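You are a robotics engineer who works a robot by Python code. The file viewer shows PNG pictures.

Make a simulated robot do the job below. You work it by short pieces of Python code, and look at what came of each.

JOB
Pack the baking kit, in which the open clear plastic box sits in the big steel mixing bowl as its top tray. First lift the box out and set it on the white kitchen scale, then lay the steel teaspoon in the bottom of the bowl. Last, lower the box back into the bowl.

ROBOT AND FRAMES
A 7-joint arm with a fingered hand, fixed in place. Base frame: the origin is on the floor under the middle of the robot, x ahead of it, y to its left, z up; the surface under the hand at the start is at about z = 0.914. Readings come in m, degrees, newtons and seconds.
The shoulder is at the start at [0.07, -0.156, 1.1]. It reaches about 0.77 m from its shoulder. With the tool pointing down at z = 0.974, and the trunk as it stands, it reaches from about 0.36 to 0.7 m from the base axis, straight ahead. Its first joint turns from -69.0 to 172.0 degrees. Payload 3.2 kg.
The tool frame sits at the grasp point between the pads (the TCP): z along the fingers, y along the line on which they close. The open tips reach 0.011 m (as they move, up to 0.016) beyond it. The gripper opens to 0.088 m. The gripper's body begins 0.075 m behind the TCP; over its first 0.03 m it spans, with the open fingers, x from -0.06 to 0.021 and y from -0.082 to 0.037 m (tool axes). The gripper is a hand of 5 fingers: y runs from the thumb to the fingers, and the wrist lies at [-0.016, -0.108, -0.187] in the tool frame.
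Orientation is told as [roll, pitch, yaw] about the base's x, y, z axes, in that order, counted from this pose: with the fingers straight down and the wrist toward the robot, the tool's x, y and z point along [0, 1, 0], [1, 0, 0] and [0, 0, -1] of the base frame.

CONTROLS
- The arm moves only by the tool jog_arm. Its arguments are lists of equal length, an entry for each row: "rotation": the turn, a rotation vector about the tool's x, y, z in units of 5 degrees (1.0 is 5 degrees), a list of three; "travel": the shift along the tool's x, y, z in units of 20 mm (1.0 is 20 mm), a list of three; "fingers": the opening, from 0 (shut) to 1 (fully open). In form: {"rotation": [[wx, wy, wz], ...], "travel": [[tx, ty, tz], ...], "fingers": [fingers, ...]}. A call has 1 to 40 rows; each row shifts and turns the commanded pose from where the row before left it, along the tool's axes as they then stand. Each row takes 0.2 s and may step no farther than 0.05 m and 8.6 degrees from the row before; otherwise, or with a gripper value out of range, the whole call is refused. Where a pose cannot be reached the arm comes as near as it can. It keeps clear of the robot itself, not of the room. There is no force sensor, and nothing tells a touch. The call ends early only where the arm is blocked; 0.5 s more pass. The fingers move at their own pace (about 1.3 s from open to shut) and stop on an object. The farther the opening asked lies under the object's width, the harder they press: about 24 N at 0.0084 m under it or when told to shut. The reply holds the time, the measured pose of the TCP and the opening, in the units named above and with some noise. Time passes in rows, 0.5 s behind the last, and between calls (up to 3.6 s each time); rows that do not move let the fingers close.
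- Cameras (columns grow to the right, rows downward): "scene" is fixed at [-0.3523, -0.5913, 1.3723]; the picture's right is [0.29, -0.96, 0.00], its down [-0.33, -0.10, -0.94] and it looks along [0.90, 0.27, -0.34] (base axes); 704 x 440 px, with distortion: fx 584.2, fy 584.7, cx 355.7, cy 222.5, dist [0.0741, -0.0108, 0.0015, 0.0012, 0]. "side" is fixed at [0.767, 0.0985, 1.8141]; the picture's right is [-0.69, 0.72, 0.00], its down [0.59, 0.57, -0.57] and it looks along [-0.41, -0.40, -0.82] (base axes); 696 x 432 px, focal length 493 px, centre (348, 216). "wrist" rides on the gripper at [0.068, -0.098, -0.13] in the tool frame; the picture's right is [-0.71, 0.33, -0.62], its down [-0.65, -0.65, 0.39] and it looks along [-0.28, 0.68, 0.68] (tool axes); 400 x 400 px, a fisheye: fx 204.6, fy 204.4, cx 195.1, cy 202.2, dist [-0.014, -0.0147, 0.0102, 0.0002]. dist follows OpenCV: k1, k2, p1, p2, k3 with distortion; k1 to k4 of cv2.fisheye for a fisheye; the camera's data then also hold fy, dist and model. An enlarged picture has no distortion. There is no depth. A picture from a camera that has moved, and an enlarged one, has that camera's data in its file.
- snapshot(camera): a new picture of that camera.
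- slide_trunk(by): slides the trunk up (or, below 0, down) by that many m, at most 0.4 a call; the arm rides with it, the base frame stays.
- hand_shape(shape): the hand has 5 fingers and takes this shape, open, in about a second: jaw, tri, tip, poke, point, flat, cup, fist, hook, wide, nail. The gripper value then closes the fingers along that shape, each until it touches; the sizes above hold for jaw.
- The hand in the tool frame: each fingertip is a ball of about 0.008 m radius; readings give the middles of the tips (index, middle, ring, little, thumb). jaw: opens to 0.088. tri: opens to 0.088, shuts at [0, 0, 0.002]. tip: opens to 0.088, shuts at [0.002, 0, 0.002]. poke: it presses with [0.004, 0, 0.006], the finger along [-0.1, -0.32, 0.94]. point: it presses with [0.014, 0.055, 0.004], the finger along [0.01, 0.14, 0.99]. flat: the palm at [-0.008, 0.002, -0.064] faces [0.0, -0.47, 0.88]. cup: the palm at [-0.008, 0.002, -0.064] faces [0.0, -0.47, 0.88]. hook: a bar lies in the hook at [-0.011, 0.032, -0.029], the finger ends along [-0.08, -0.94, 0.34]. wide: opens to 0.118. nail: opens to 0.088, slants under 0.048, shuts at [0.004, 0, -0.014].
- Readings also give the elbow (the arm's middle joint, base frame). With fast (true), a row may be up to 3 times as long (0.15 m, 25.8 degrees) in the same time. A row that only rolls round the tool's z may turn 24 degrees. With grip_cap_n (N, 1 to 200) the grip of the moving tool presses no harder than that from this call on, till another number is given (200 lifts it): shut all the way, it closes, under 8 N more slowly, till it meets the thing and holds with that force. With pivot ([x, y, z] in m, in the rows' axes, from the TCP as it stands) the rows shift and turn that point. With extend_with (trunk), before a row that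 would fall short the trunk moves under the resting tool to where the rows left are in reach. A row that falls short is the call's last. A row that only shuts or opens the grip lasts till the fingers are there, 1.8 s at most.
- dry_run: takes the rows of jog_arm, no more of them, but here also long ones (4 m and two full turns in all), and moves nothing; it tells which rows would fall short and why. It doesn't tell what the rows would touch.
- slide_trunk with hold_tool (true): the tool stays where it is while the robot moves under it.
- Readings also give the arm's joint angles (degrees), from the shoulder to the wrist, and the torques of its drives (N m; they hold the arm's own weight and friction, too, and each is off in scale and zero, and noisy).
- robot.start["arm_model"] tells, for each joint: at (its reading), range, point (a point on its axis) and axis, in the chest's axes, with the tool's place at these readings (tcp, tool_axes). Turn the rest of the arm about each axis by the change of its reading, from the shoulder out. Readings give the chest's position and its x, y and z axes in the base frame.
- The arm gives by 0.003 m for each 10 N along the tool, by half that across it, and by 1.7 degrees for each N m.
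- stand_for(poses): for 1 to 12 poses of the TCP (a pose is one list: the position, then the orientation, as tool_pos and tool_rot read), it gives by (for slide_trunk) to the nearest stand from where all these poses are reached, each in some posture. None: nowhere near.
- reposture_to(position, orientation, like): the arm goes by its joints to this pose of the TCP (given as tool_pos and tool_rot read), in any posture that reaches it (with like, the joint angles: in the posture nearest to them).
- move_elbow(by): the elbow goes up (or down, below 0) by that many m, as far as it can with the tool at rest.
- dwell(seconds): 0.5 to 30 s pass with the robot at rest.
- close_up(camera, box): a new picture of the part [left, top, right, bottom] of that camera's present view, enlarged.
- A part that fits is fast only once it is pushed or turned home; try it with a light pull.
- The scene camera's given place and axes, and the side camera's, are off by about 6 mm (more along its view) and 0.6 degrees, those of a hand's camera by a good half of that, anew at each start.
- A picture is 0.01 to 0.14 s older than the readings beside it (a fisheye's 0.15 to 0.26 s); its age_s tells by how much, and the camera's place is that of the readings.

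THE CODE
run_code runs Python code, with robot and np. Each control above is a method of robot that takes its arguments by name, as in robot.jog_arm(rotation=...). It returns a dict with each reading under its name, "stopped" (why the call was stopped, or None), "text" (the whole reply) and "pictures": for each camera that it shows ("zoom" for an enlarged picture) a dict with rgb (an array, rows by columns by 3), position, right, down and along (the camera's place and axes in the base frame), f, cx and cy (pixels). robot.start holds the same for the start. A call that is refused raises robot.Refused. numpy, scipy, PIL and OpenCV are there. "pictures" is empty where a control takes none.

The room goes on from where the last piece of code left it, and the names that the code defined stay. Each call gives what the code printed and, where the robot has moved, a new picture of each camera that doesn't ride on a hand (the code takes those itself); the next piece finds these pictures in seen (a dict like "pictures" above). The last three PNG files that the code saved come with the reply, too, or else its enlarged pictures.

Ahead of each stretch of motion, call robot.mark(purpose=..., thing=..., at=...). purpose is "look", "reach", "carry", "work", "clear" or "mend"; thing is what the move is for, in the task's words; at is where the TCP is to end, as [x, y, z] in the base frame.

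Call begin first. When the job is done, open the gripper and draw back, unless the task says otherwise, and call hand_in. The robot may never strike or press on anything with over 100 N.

Request:
begin()

```text
The code runs in /workdir/runs/start0.
t: 0.0
tool_pos: [0.2639, -0.3692, 1.3068]
tool_rot: [0.0, 0.1, 0.0]
gripper_width: 0.088
shape: jaw
fingertips: [[0.0097, 0.05, -0.0011], [-0.0105, 0.0523, 0.0033], [-0.0284, 0.0515, -0.0011], [-0.0455, 0.0473, -0.0202], [0.0001, -0.0522, 0.0011]]
joint angles: [155.4, -12.3, -105.6, 78.4, -115.4, 114.9, 104.2]
joint torques: [4.69, -3.48, -2.65, -4.44, 0.65, -0.13, 0.0]
elbow: [0.1666, -0.1321, 1.3279]
trunk travel left (down, up): [-0.725, 0.115]
chest position: [-0.0003, -0.0005, 1.0989]
chest axes: [[1.0, 0.0002, 0.0], [-0.0002, 1.0, 0.0013], [0.0, -0.0013, 1.0]]
at 0 s; pictures: scene, side
```

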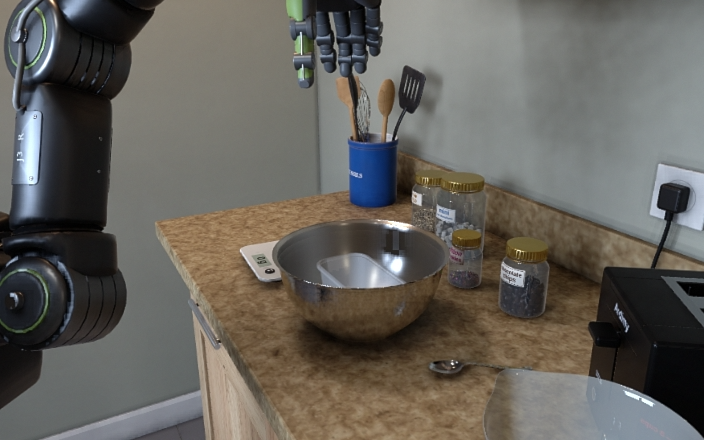

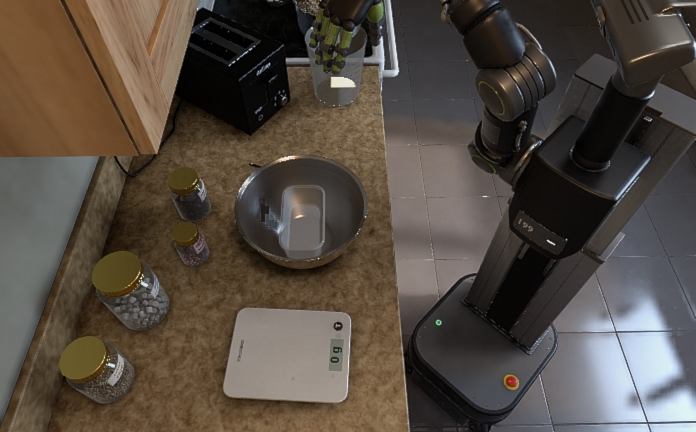

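```python
import json
print(robot.start.keys())
print(robot.start['arm_model'])
for k,v in robot.start['pictures'].items():
    print(k,{a:(b if a!='rgb' else b.shape) for a,b in v.items()})
from PIL import Image
def sv(r,name):
    p=r['pictures']; k=list(p.keys())[0]
    Image.fromarray(p[k]['rgb']).save(name); return p[k]
z1=sv(robot.close_up(camera='side',box=[220,130,390,290]),'z1.png')
z2=sv(robot.close_up(camera='scene',box=[250,200,470,360]),'z2.png')
z3=sv(robot.close_up(camera='scene',box=[410,320,570,420]),'z3.png')
for z in (z1,z2,z3): print({a:(b if a!='rgb' else b.shape) for a,b in z.items()})
```

```text
dict_keys(['stopped', 'text', 't', 'tool_pos', 'tool_rot', 'gripper_width', 'shape', 'fingertips', 'joint angles', 'joint torques', 'elbow', 'trunk travel left (down, up)', 'chest position', 'chest axes', 'pictures', 'arm_model'])
{'at': [155.44, -12.27, -105.62, 78.38, -115.41, 114.9, 104.24], 'range': [[-66.0, 170.0], [-23.0, 147.0], [-147.0, 147.0], [2.0, 144.0], [-164.0, 164.0], [-115.0, 115.0], [-172.0, 172.0]], 'point': [[0.07, -0.0886, 0.0004], [0.07, -0.1542, 0.0005], [0.1003, -0.1383, 0.0667], [0.1664, -0.1276, 0.2297], [0.1713, -0.2014, 0.2981], [0.1559, -0.3821, 0.3953], [0.189, -0.3822, 0.3513]], 'axis': [[0.0, -1.0, 0.0013], [0.9095, -0.0006, -0.4156], [0.4061, 0.2137, 0.8885], [0.8997, -0.2635, -0.3479], [-0.0747, -0.8783, 0.4721], [0.7744, 0.2472, 0.5824], [0.6013, -0.0013, -0.799]], 'slides': [False, False, False, False, False, False, False], 'tcp': [0.2635, -0.3662, 0.2084], 'tool_axes': [[-0.0002, 1.0, -0.0018], [1.0, 0.0002, -0.0006], [-0.0006, -0.0018, -1.0]]}
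scene {'position': array([-0.3523, -0.5913,  1.3723]), 'right': array([ 0.2895, -0.9572,  0.    ]), 'down': array([-0.3293, -0.0996, -0.939 ]), 'along': array([ 0.8988,  0.2718, -0.344 ]), 'f': 584.2, 'cx': 355.7, 'cy': 222.5, 'fy': 584.7, 'dist': array([ 0.0741, -0.0108,  0.0015,  0.0012,  0.    ]), 'model': 'radial', 'age_s': 0.041, 'rgb': (440, 704, 3)}
wrist {'position': array([ 0.1668, -0.3009,  1.4388]), 'right': array([ 0.3325, -0.707 ,  0.6243]), 'down': array([-0.6554, -0.6491, -0.3861]), 'along': array([ 0.6782, -0.2808, -0.6792]), 'f': 204.6, 'cx': 195.1, 'cy': 202.2, 'fy': 204.4, 'dist': array([-0.014 , -0.0147,  0.0102,  0.0002]), 'model': 'fisheye', 'age_s': 0.236, 'rgb': (400, 400, 3)}
side {'position': array([0.767 , 0.0985, 1.8141]), 'right': array([-0.6928,  0.7211,  0.    ]), 'down': array([ 0.5912,  0.568 , -0.5726]), 'along': array([-0.4129, -0.3967, -0.8198]), 'f': 493.0, 'cx': 348.0, 'cy': 216.0, 'age_s': 0.035, 'rgb': (432, 696, 3)}
{'position': array([0.767 , 0.0985, 1.8141]), 'right': array([-0.6928,  0.7211,  0.    ]), 'down': array([ 0.5912,  0.568 , -0.5726]), 'along': array([-0.4129, -0.3967, -0.8198]), 'f': 1331.2, 'cx': 464.1, 'cy': 232.2, 'age_s': 0.035, 'rgb': (432, 696, 3)}
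{'position': array([-0.3523, -0.5913,  1.3723]), 'right': array([ 0.2895, -0.9572,  0.    ]), 'down': array([-0.3293, -0.0996, -0.939 ]), 'along': array([ 0.8988,  0.2718, -0.344 ]), 'f': 1620.5, 'cx': 340.2, 'cy': 62.4, 'age_s': 0.041, 'rgb': (442, 704, 3)}
{'position': array([-0.3523, -0.5913,  1.3723]), 'right': array([ 0.2895, -0.9572,  0.    ]), 'down': array([-0.3293, -0.0996, -0.939 ]), 'along': array([ 0.8988,  0.2718, -0.344 ]), 'f': 2600.9, 'cx': -238.3, 'cy': -427.8, 'age_s': 0.041, 'rgb': (442, 704, 3)}
at 0 s; pictures: z1.png, z2.png, z3.png
```

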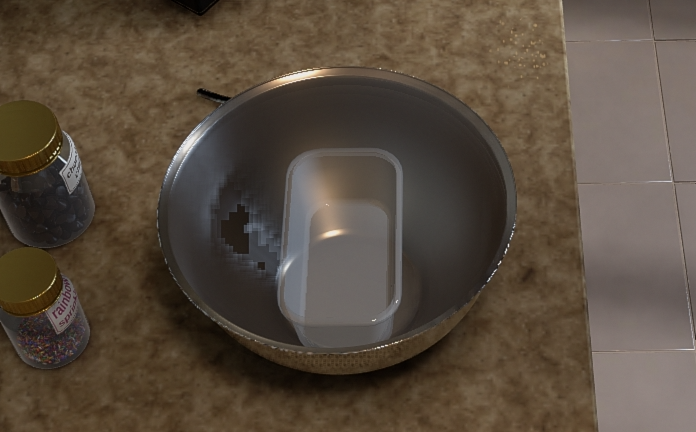

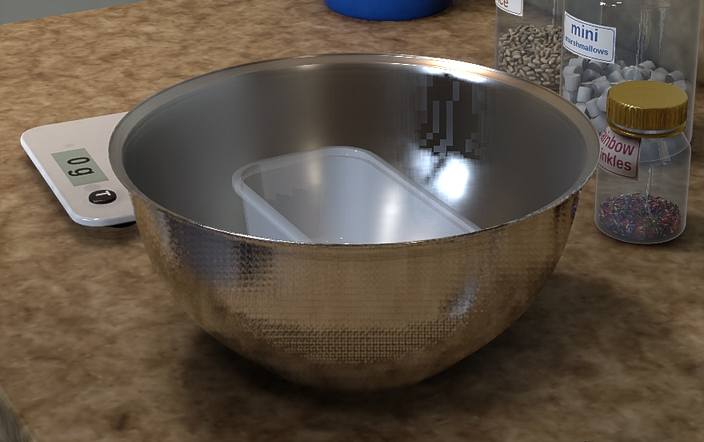

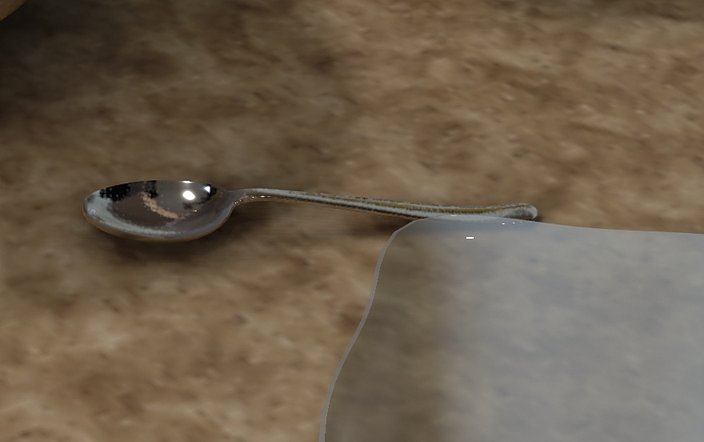

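```python
import cv2
def save(p,name,s=1):
    im=Image.fromarray(p['rgb'])
    if s!=1: im=im.resize((int(im.width*s),int(im.height*s)),Image.LANCZOS)
    im.save(name)
def getp(r):
    p=r['pictures']; return p[list(p.keys())[0]]
def ray(p,u,v):
    if p.get('model')=='fisheye':
        K=np.array([[p['f'],0,p['cx']],[0,p['fy'],p['cy']],[0,0,1.]])
        x,y=cv2.fisheye.undistortPoints(np.array([[[u,v]]],float),K,np.array(p['dist'],float)).ravel()
    elif p.get('model')=='radial':
        K=np.array([[p['f'],0,p['cx']],[0,p['fy'],p['cy']],[0,0,1.]])
        x,y=cv2.undistortPoints(np.array([[[u,v]]],float),K,np.array(p['dist'],float)).ravel()
    else:
        x=(u-p['cx'])/p['f']; y=(v-p['cy'])/p.get('fy',p['f'])
    d=x*np.array(p['right'])+y*np.array(p['down'])+np.array(p['along'])
    return np.array(p['position']),d/np.linalg.norm(d)
def onz(p,u,v,z):
    o,d=ray(p,u,v); return o+d*(z-o[2])/d[2]
def proj(p,P):
    P=np.atleast_2d(P)-np.array(p['position'])
    C=np.stack([P@p['right'],P@p['down'],P@p['along']],1)
    fy=p.get('fy',p['f'])
    if p.get('model')=='fisheye':
        r=np.hypot(C[:,0],C[:,1]); th=np.arctan2(r,C[:,2]); k=p['dist']
        td=th*(1+k[0]*th**2+k[1]*th**4+k[2]*th**6+k[3]*th**8)
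        return np.stack([p['f']*td*C[:,0]/r+p['cx'],fy*td*C[:,1]/r+p['cy']],1)
    x=C[:,0]/C[:,2]; y=C[:,1]/C[:,2]
    if p.get('model')=='radial':
        k1,k2,p1,p2,k3=p['dist']; r2=x*x+y*y; g=1+k1*r2+k2*r2**2+k3*r2**3
        x,y=x*g+2*p1*x*y+p2*(r2+2*x*x), y*g+p1*(r2+2*y*y)+2*p2*x*y
    return np.stack([p['f']*x+p['cx'],fy*y+p['cy']],1)
def tri(*rs):
    A=np.zeros((3,3));b=np.zeros(3)
    for o,d in rs:
        M=np.eye(3)-np.outer(d,d);A+=M;b+=M@o
    X=np.linalg.solve(A,b)
    return X,[round(float(np.linalg.norm(np.cross(X-o,d))),4) for o,d in rs]
S=robot.start['pictures']
save(S['wrist'],'w.png',2)
z4=getp(robot.close_up(camera='side',box=[210,295,370,415])); save(z4,'z4.png',1.5)
z5=getp(robot.close_up(camera='side',box=[260,175,350,265])); save(z5,'z5.png',2)
print(z4['rgb'].shape,z5['rgb'].shape)
```

```text
(432, 696, 3) (432, 696, 3)
at 0 s; pictures: w.png, z4.png, z5.png
```

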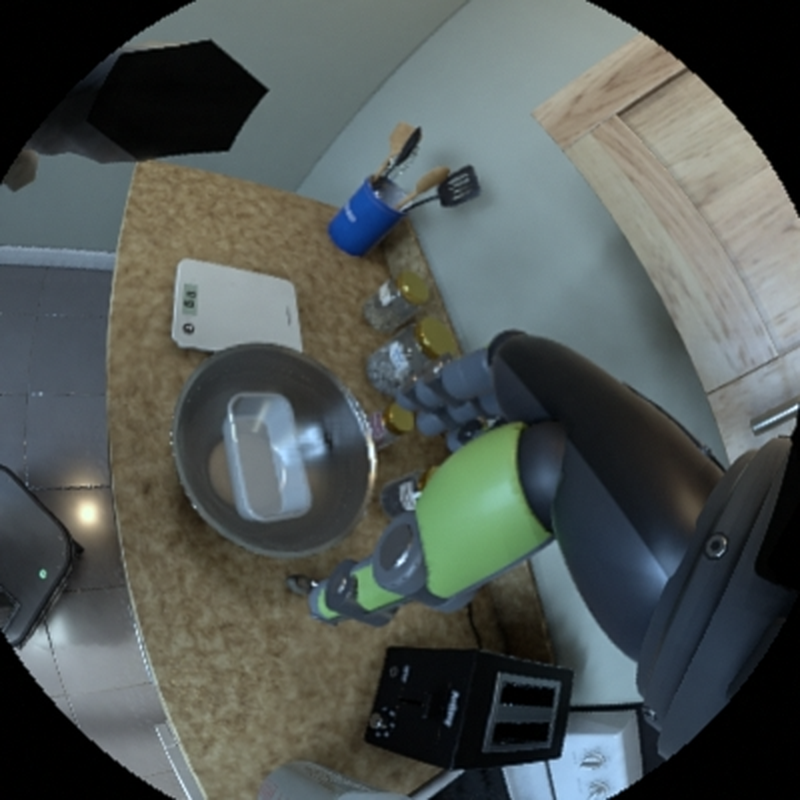

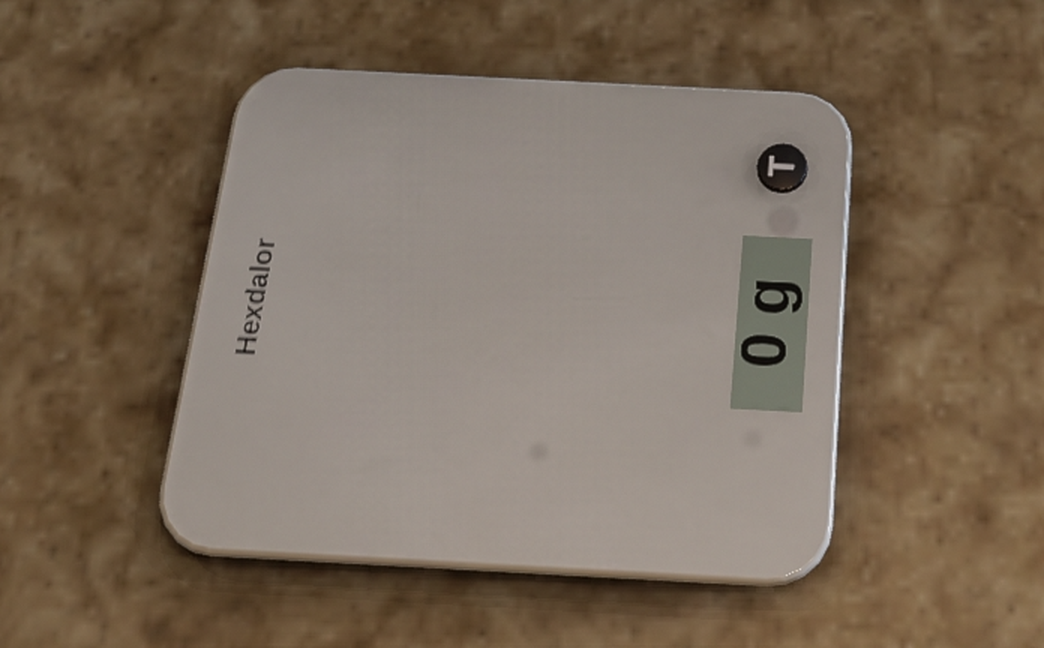

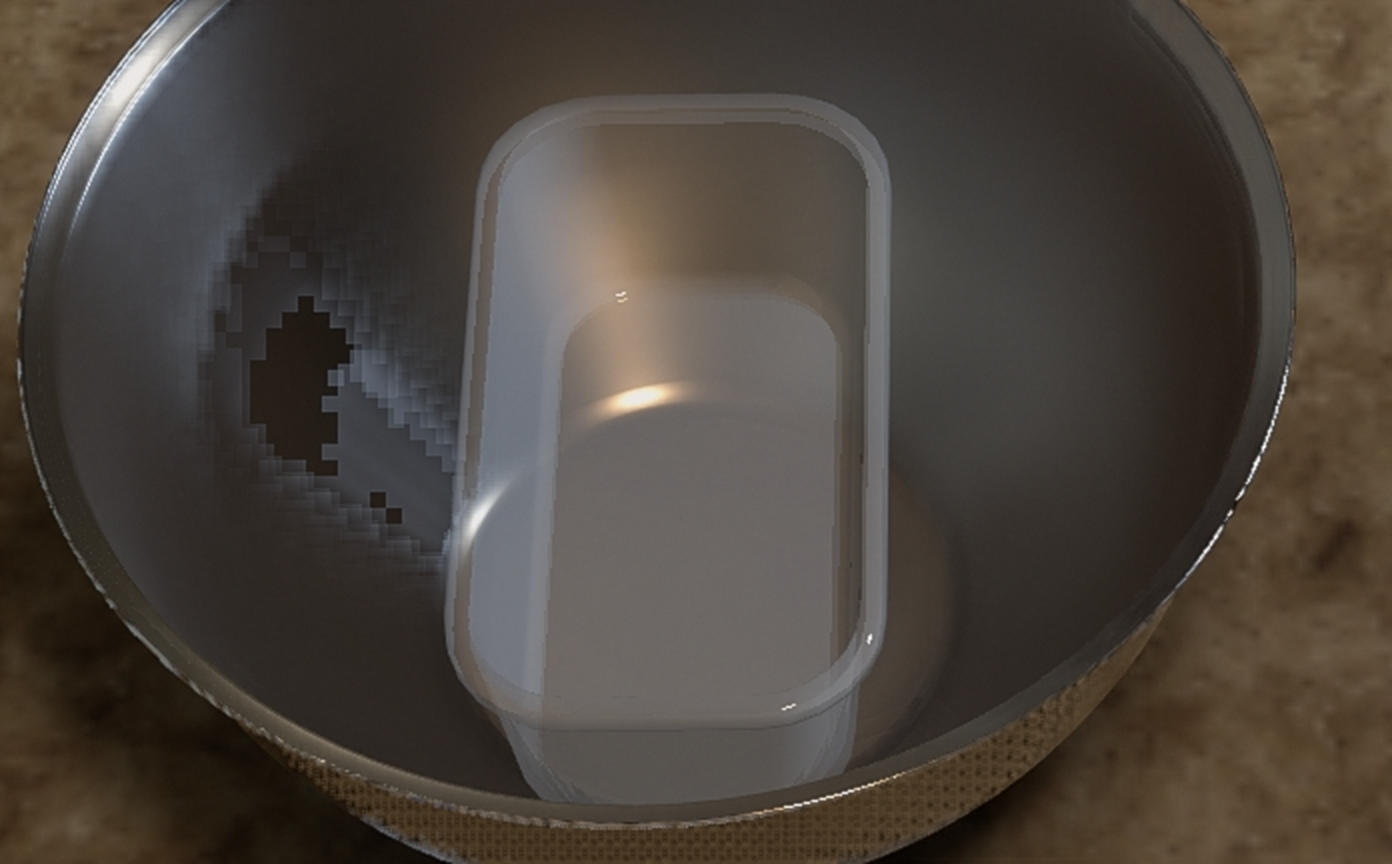

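```python
from scipy.optimize import least_squares
# bowl rim outer edge
r1=[(158,215),(175,150),(222,103),(280,76),(340,67),(400,76),(460,106),(500,155),(516,207),(500,262),(450,315),(390,343),(330,350),(260,335),(200,300),(170,260)]
r2=[(109,148),(130,107),(200,75),(280,58),(360,54),(440,59),(520,79),(580,113),(598,155),(575,192),(500,226),(420,242),(340,245),(250,236),(170,212),(125,182)]
def circ(x,n=720):
    t=np.linspace(0,2*np.pi,n); return np.stack([x[0]+x[3]*np.cos(t),x[1]+x[3]*np.sin(t),np.full(n,x[2])],1)
def res(x):
    out=[]
    for p,pts in ((z1,r1),(z2,r2)):
        for u,v in pts:
            P=onz(p,u,v,x[2]); out.append(np.hypot(P[0]-x[0],P[1]-x[1])-x[3])
    return out
s=least_squares(res,[0.4,-0.3,1.02,0.12]); print(s.x,np.round(s.fun,4)); bowl=s.x
# box rim
print('box in side at z', )
for z in (0.96,0.98,1.0):
    print(z,[np.round(onz(z5,u/2,v/2,z),4).tolist() for u,v in [(690,94),(890,400),(665,730),(462,400)]])
    print('  scene',[np.round(onz(z2,u,v,z),4).tolist() for u,v in [(233,180),(280,155),(335,146),(380,160),(480,228),(300,240)]])
    print('  wrist',[np.round(onz(S['wrist'],u/2,v/2,z),4).tolist() for u,v in [(256,392),(303,452),(276,521),(228,458)]])
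# scale
print('T',tri(ray(z4,782/1.5,168/1.5),ray(z2,102,197),ray(S['wrist'],188/2,328/2)))
print('T',tri(ray(z4,782/1.5,168/1.5),ray(z2,102,197)))
print('display corner',tri(ray(z4,731/1.5,408/1.5),ray(z2,85,148)),tri(ray(z4,802/1.5,411/1.5),ray(z2,51,153)),tri(ray(z4,812/1.5,239/1.5),ray(z2,74,186)))
print('spoon end',tri(ray(z1,198,91),ray(z3,536,211)))
for z in (0.914,0.92):
    print([np.round(onz(z3,u,v,z),4).tolist() for u,v in [(84,208),(160,212),(236,197),(400,210),(536,212)]])
```

```text
[ 0.4173519  -0.36570105  1.036593    0.1287917 ] [-0.0003  0.0016  0.0001 -0.0013 -0.0022 -0.0041 -0.0042 -0.0033  0.0015
  0.0016  0.0008  0.0001 -0.0017 -0.0047 -0.0038 -0.0024  0.0008  0.0026
  0.0001  0.0008  0.0006  0.003   0.002   0.0016  0.0013  0.002   0.001
  0.0018  0.0015  0.0015  0.0011  0.0006]
box in side at z
0.96 [[0.343, -0.4427, 0.96], [0.3714, -0.3483, 0.96], [0.4634, -0.3223, 0.96], [0.4366, -0.4162, 0.96]]
  scene [[0.5038, -0.2633, 0.96], [0.5489, -0.2785, 0.96], [0.5732, -0.3079, 0.96], [0.5598, -0.3419, 0.96], [0.4819, -0.4235, 0.96], [0.437, -0.3287, 0.96]]
  wrist [[0.4854, -0.3114, 0.96], [0.4604, -0.4144, 0.96], [0.3532, -0.4317, 0.96], [0.3811, -0.3359, 0.96]]
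0.98 [[0.3529, -0.43, 0.98], [0.3807, -0.3378, 0.98], [0.4705, -0.3124, 0.98], [0.4443, -0.4041, 0.98]]
  scene [[0.4622, -0.2792, 0.98], [0.5052, -0.2937, 0.98], [0.5283, -0.3217, 0.98], [0.5155, -0.354, 0.98], [0.4414, -0.4316, 0.98], [0.3987, -0.3415, 0.98]]
  wrist [[0.4721, -0.3109, 0.98], [0.4481, -0.4097, 0.98], [0.3454, -0.4263, 0.98], [0.3721, -0.3344, 0.98]]
1.0 [[0.3628, -0.4173, 1.0], [0.3899, -0.3274, 1.0], [0.4776, -0.3026, 1.0], [0.4521, -0.3921, 1.0]]
  scene [[0.4207, -0.2951, 1.0], [0.4615, -0.3089, 1.0], [0.4834, -0.3354, 1.0], [0.4713, -0.3661, 1.0], [0.4009, -0.4398, 1.0], [0.3604, -0.3542, 1.0]]
  wrist [[0.4588, -0.3105, 1.0], [0.4359, -0.4049, 1.0], [0.3376, -0.4208, 1.0], [0.3632, -0.3329, 1.0]]
T (array([ 0.51494196, -0.16804085,  0.92707415]), [0.0021, 0.0033, 0.0041])
T (array([ 0.51772814, -0.16694419,  0.9293414 ]), [0.0001, 0.0001])
display corner (array([ 0.5895554 , -0.12062324,  0.92862047]), [0.0004, 0.0004]) (array([ 0.5739118 , -0.10259635,  0.92909188]), [0.0002, 0.0002]) (array([ 0.52892517, -0.14156457,  0.92890245]), [0.0002, 0.0002])
spoon end (array([ 0.36699414, -0.61879006,  0.91300073]), [0.0031, 0.0031])
[[0.3302, -0.4883, 0.914], [0.3349, -0.511, 0.914], [0.3497, -0.5323, 0.914], [0.3573, -0.5814, 0.914], [0.3682, -0.6213, 0.914]]
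[[0.3213, -0.4897, 0.92], [0.3259, -0.5121, 0.92], [0.3405, -0.5331, 0.92], [0.348, -0.5815, 0.92], [0.3588, -0.6209, 0.92]]
at 0 s; pictures: none, as the robot has not moved
```

```python
w1=getp(robot.close_up(camera='wrist',box=[80,165,195,285])); save(w1,'w1.png',2)
print({a:(b if a!='rgb' else b.shape) for a,b in w1.items()})
z6=getp(robot.close_up(camera='side',box=[230,0,420,130])); save(z6,'z6.png',2)
z7=getp(robot.close_up(camera='scene',box=[305,240,415,300])); save(z7,'z7.png',2)
```

```text
{'position': array([ 0.1668, -0.3009,  1.4388]), 'right': array([ 0.3325, -0.707 ,  0.6243]), 'down': array([-0.6554, -0.6491, -0.3861]), 'along': array([ 0.6782, -0.2808, -0.6792]), 'f': 571.3, 'cx': 395.0, 'cy': 119.0, 'age_s': 0.236, 'rgb': (400, 400, 3)}
at 0 s; pictures: w1.png, z6.png, z7.png
```

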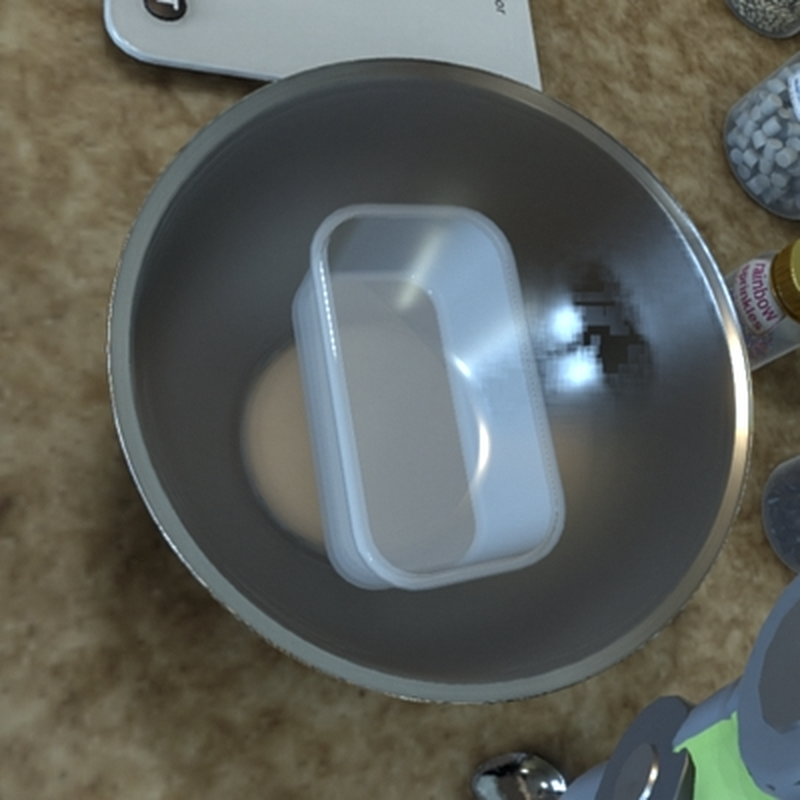

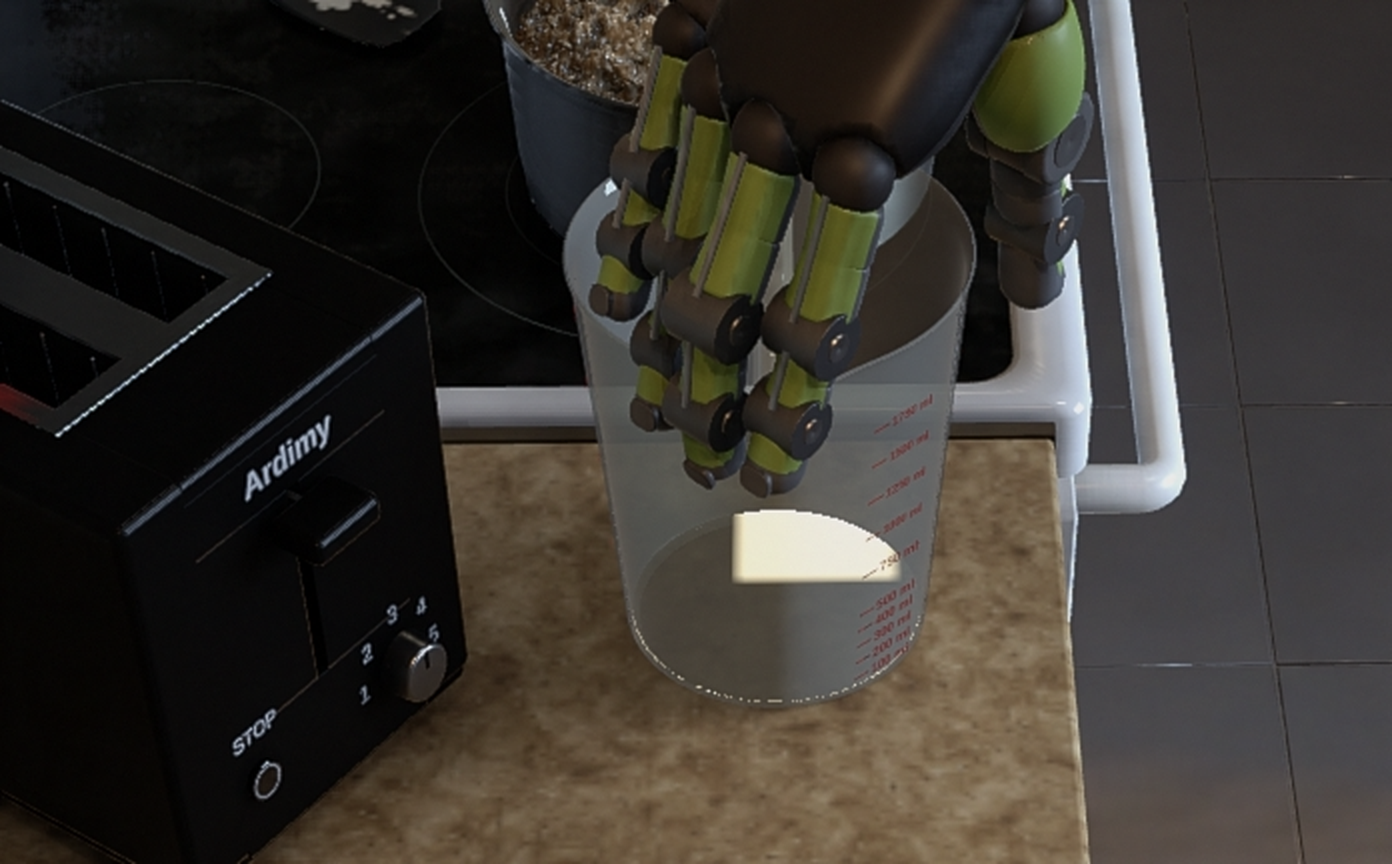

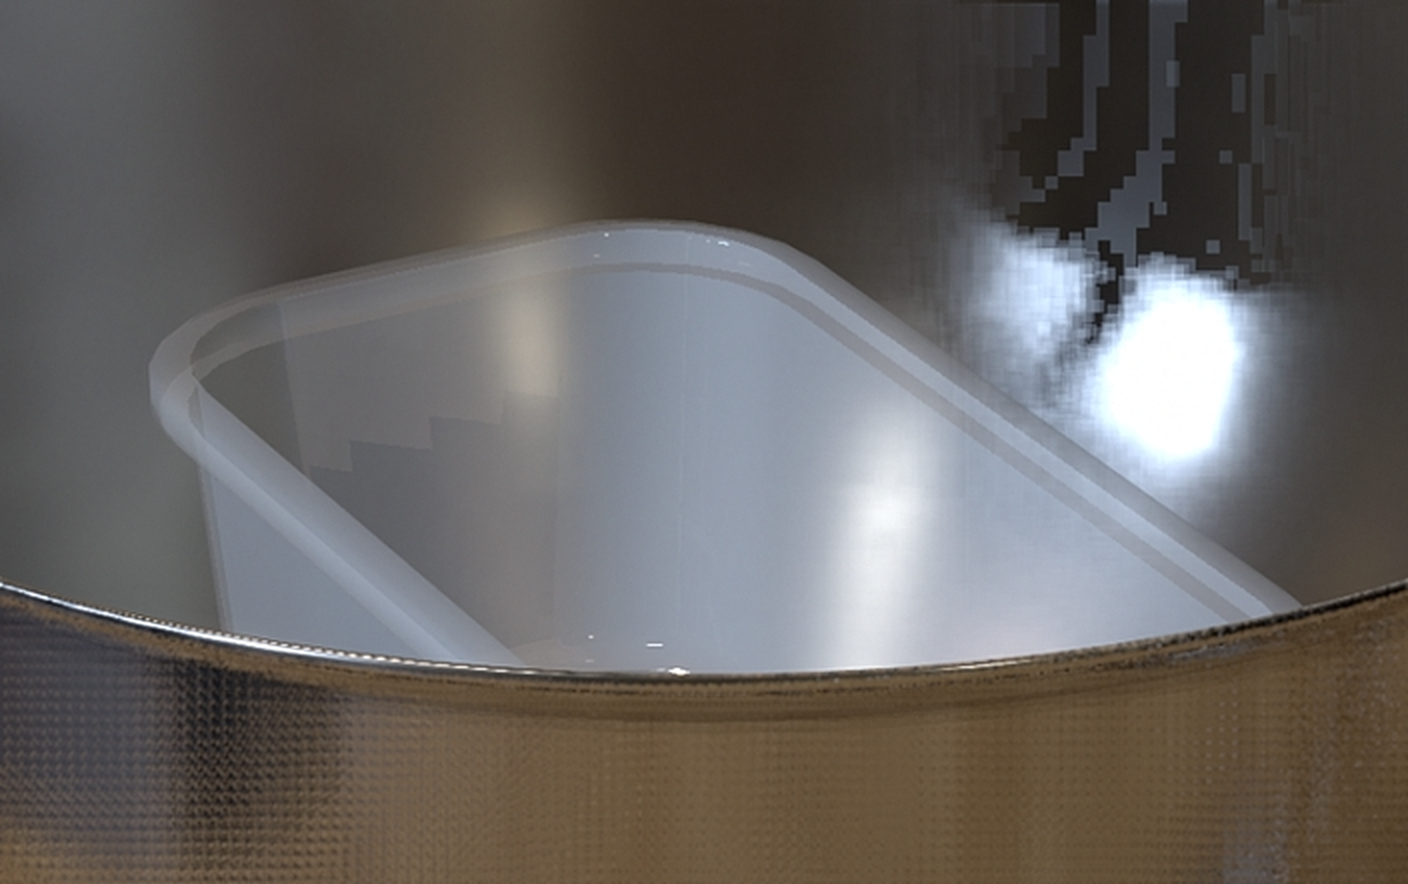

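```python
from scipy.spatial.transform import Rotation as Rot
R0=np.array([[0,1,0],[1,0,0],[0,0,-1.]]).T
def Rof(rpy): return Rot.from_euler('xyz',rpy,degrees=True).as_matrix()@R0
def tips(r): return np.array(r['tool_pos'])+np.array(r['fingertips'])@Rof(r['tool_rot']).T
def draw(p,name,sets,s=2,rad=None):
    im=cv2.resize(p['rgb'],None,fx=s,fy=s,interpolation=cv2.INTER_CUBIC)
    cols=[(255,0,0),(0,255,0),(0,200,255),(255,255,0),(255,0,255)]
    for i,P in enumerate(sets):
        P=np.atleast_2d(P)
        uv=proj(p,P)
        for Q,(u,v) in zip(P,uv):
            if not np.isfinite(u+v) or abs(u)>1e4 or abs(v)>1e4: continue
            c=(int(round((u+.5)*s-.5)),int(round((v+.5)*s-.5)))
            if len(P)<=6:
                rr=int(0.008*p['f']*s/np.dot(Q-p['position'],p['along'])) if rad is None else rad
                cv2.circle(im,c,abs(rr),cols[i%5],1)
            cv2.circle(im,c,1,cols[i%5],-1)
    Image.fromarray(im).save(name)
z8=getp(robot.close_up(camera='scene',box=[270,10,400,100]))
draw(z8,'z8.png',[tips(robot.start)])
draw(z6,'z6.png',[tips(robot.start)])
draw(S['wrist'],'w.png',[tips(robot.start)],s=3)
```

```text
at 0 s; pictures: z8.png, z6.png, w.png
```

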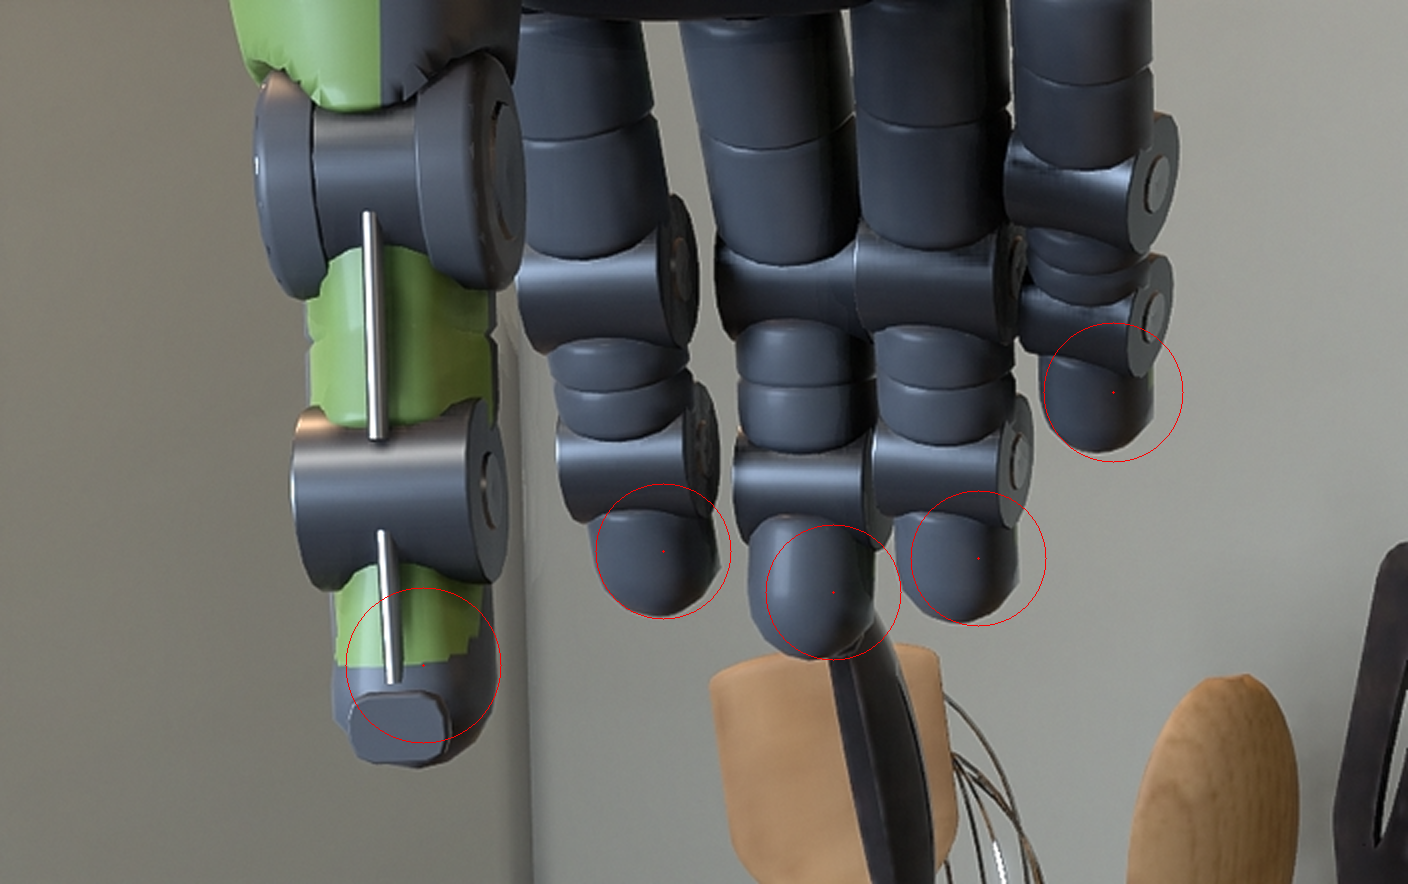

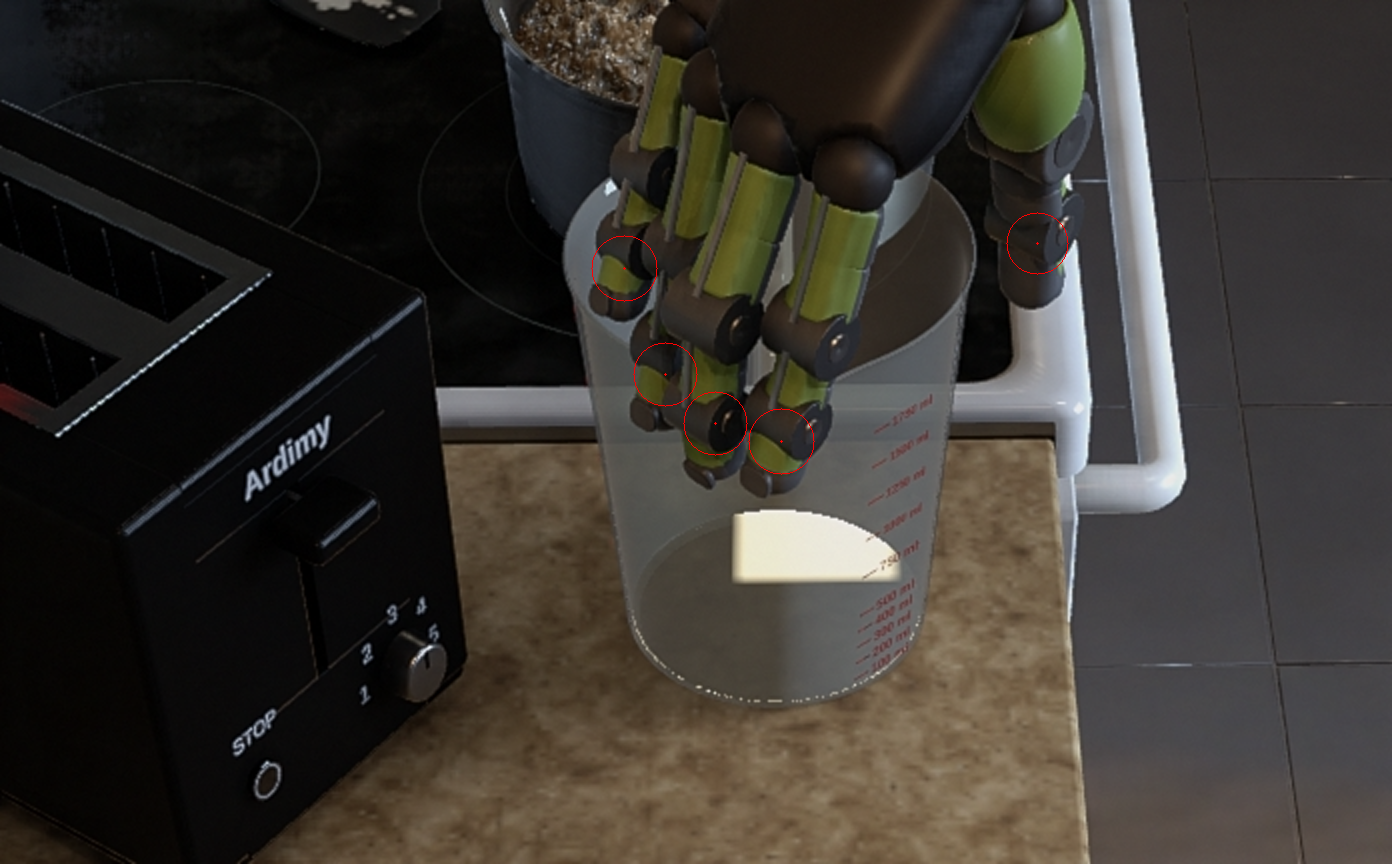

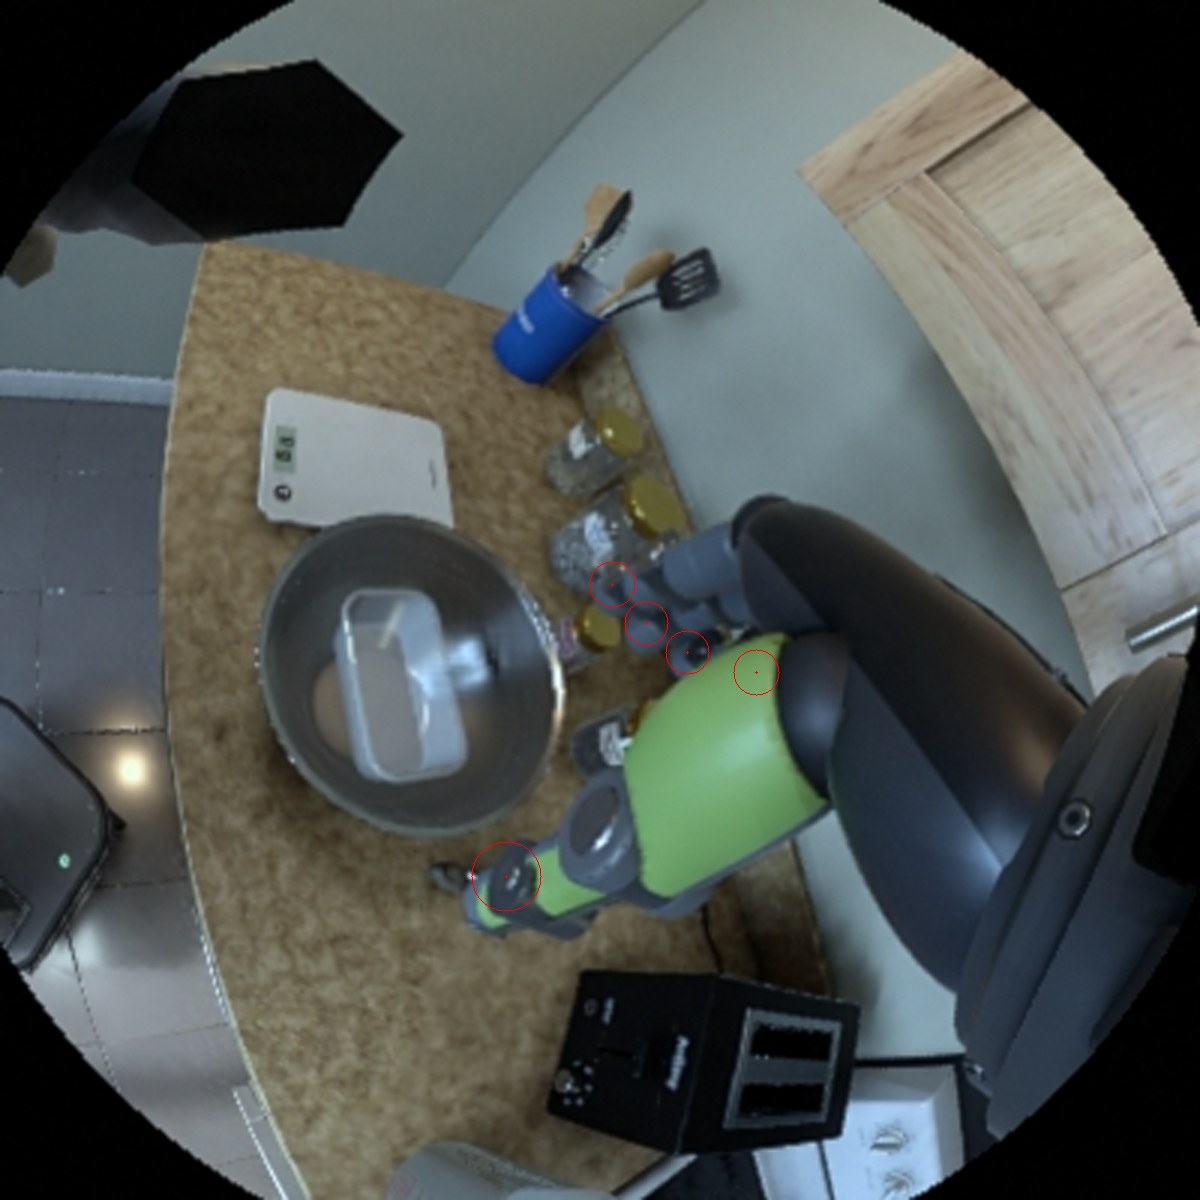

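```python
w2=getp(robot.close_up(camera='wrist',box=[130,175,270,320])); draw(w2,'w2.png',[tips(robot.start)],s=3)
w3=getp(robot.close_up(camera='wrist',box=[75,120,165,185])); save(w3,'w3.png',2)
z9=getp(robot.close_up(camera='scene',box=[230,230,310,290])); save(z9,'z9.png',1.5)
```

```text
at 0 s; pictures: w2.png, w3.png, z9.png
```

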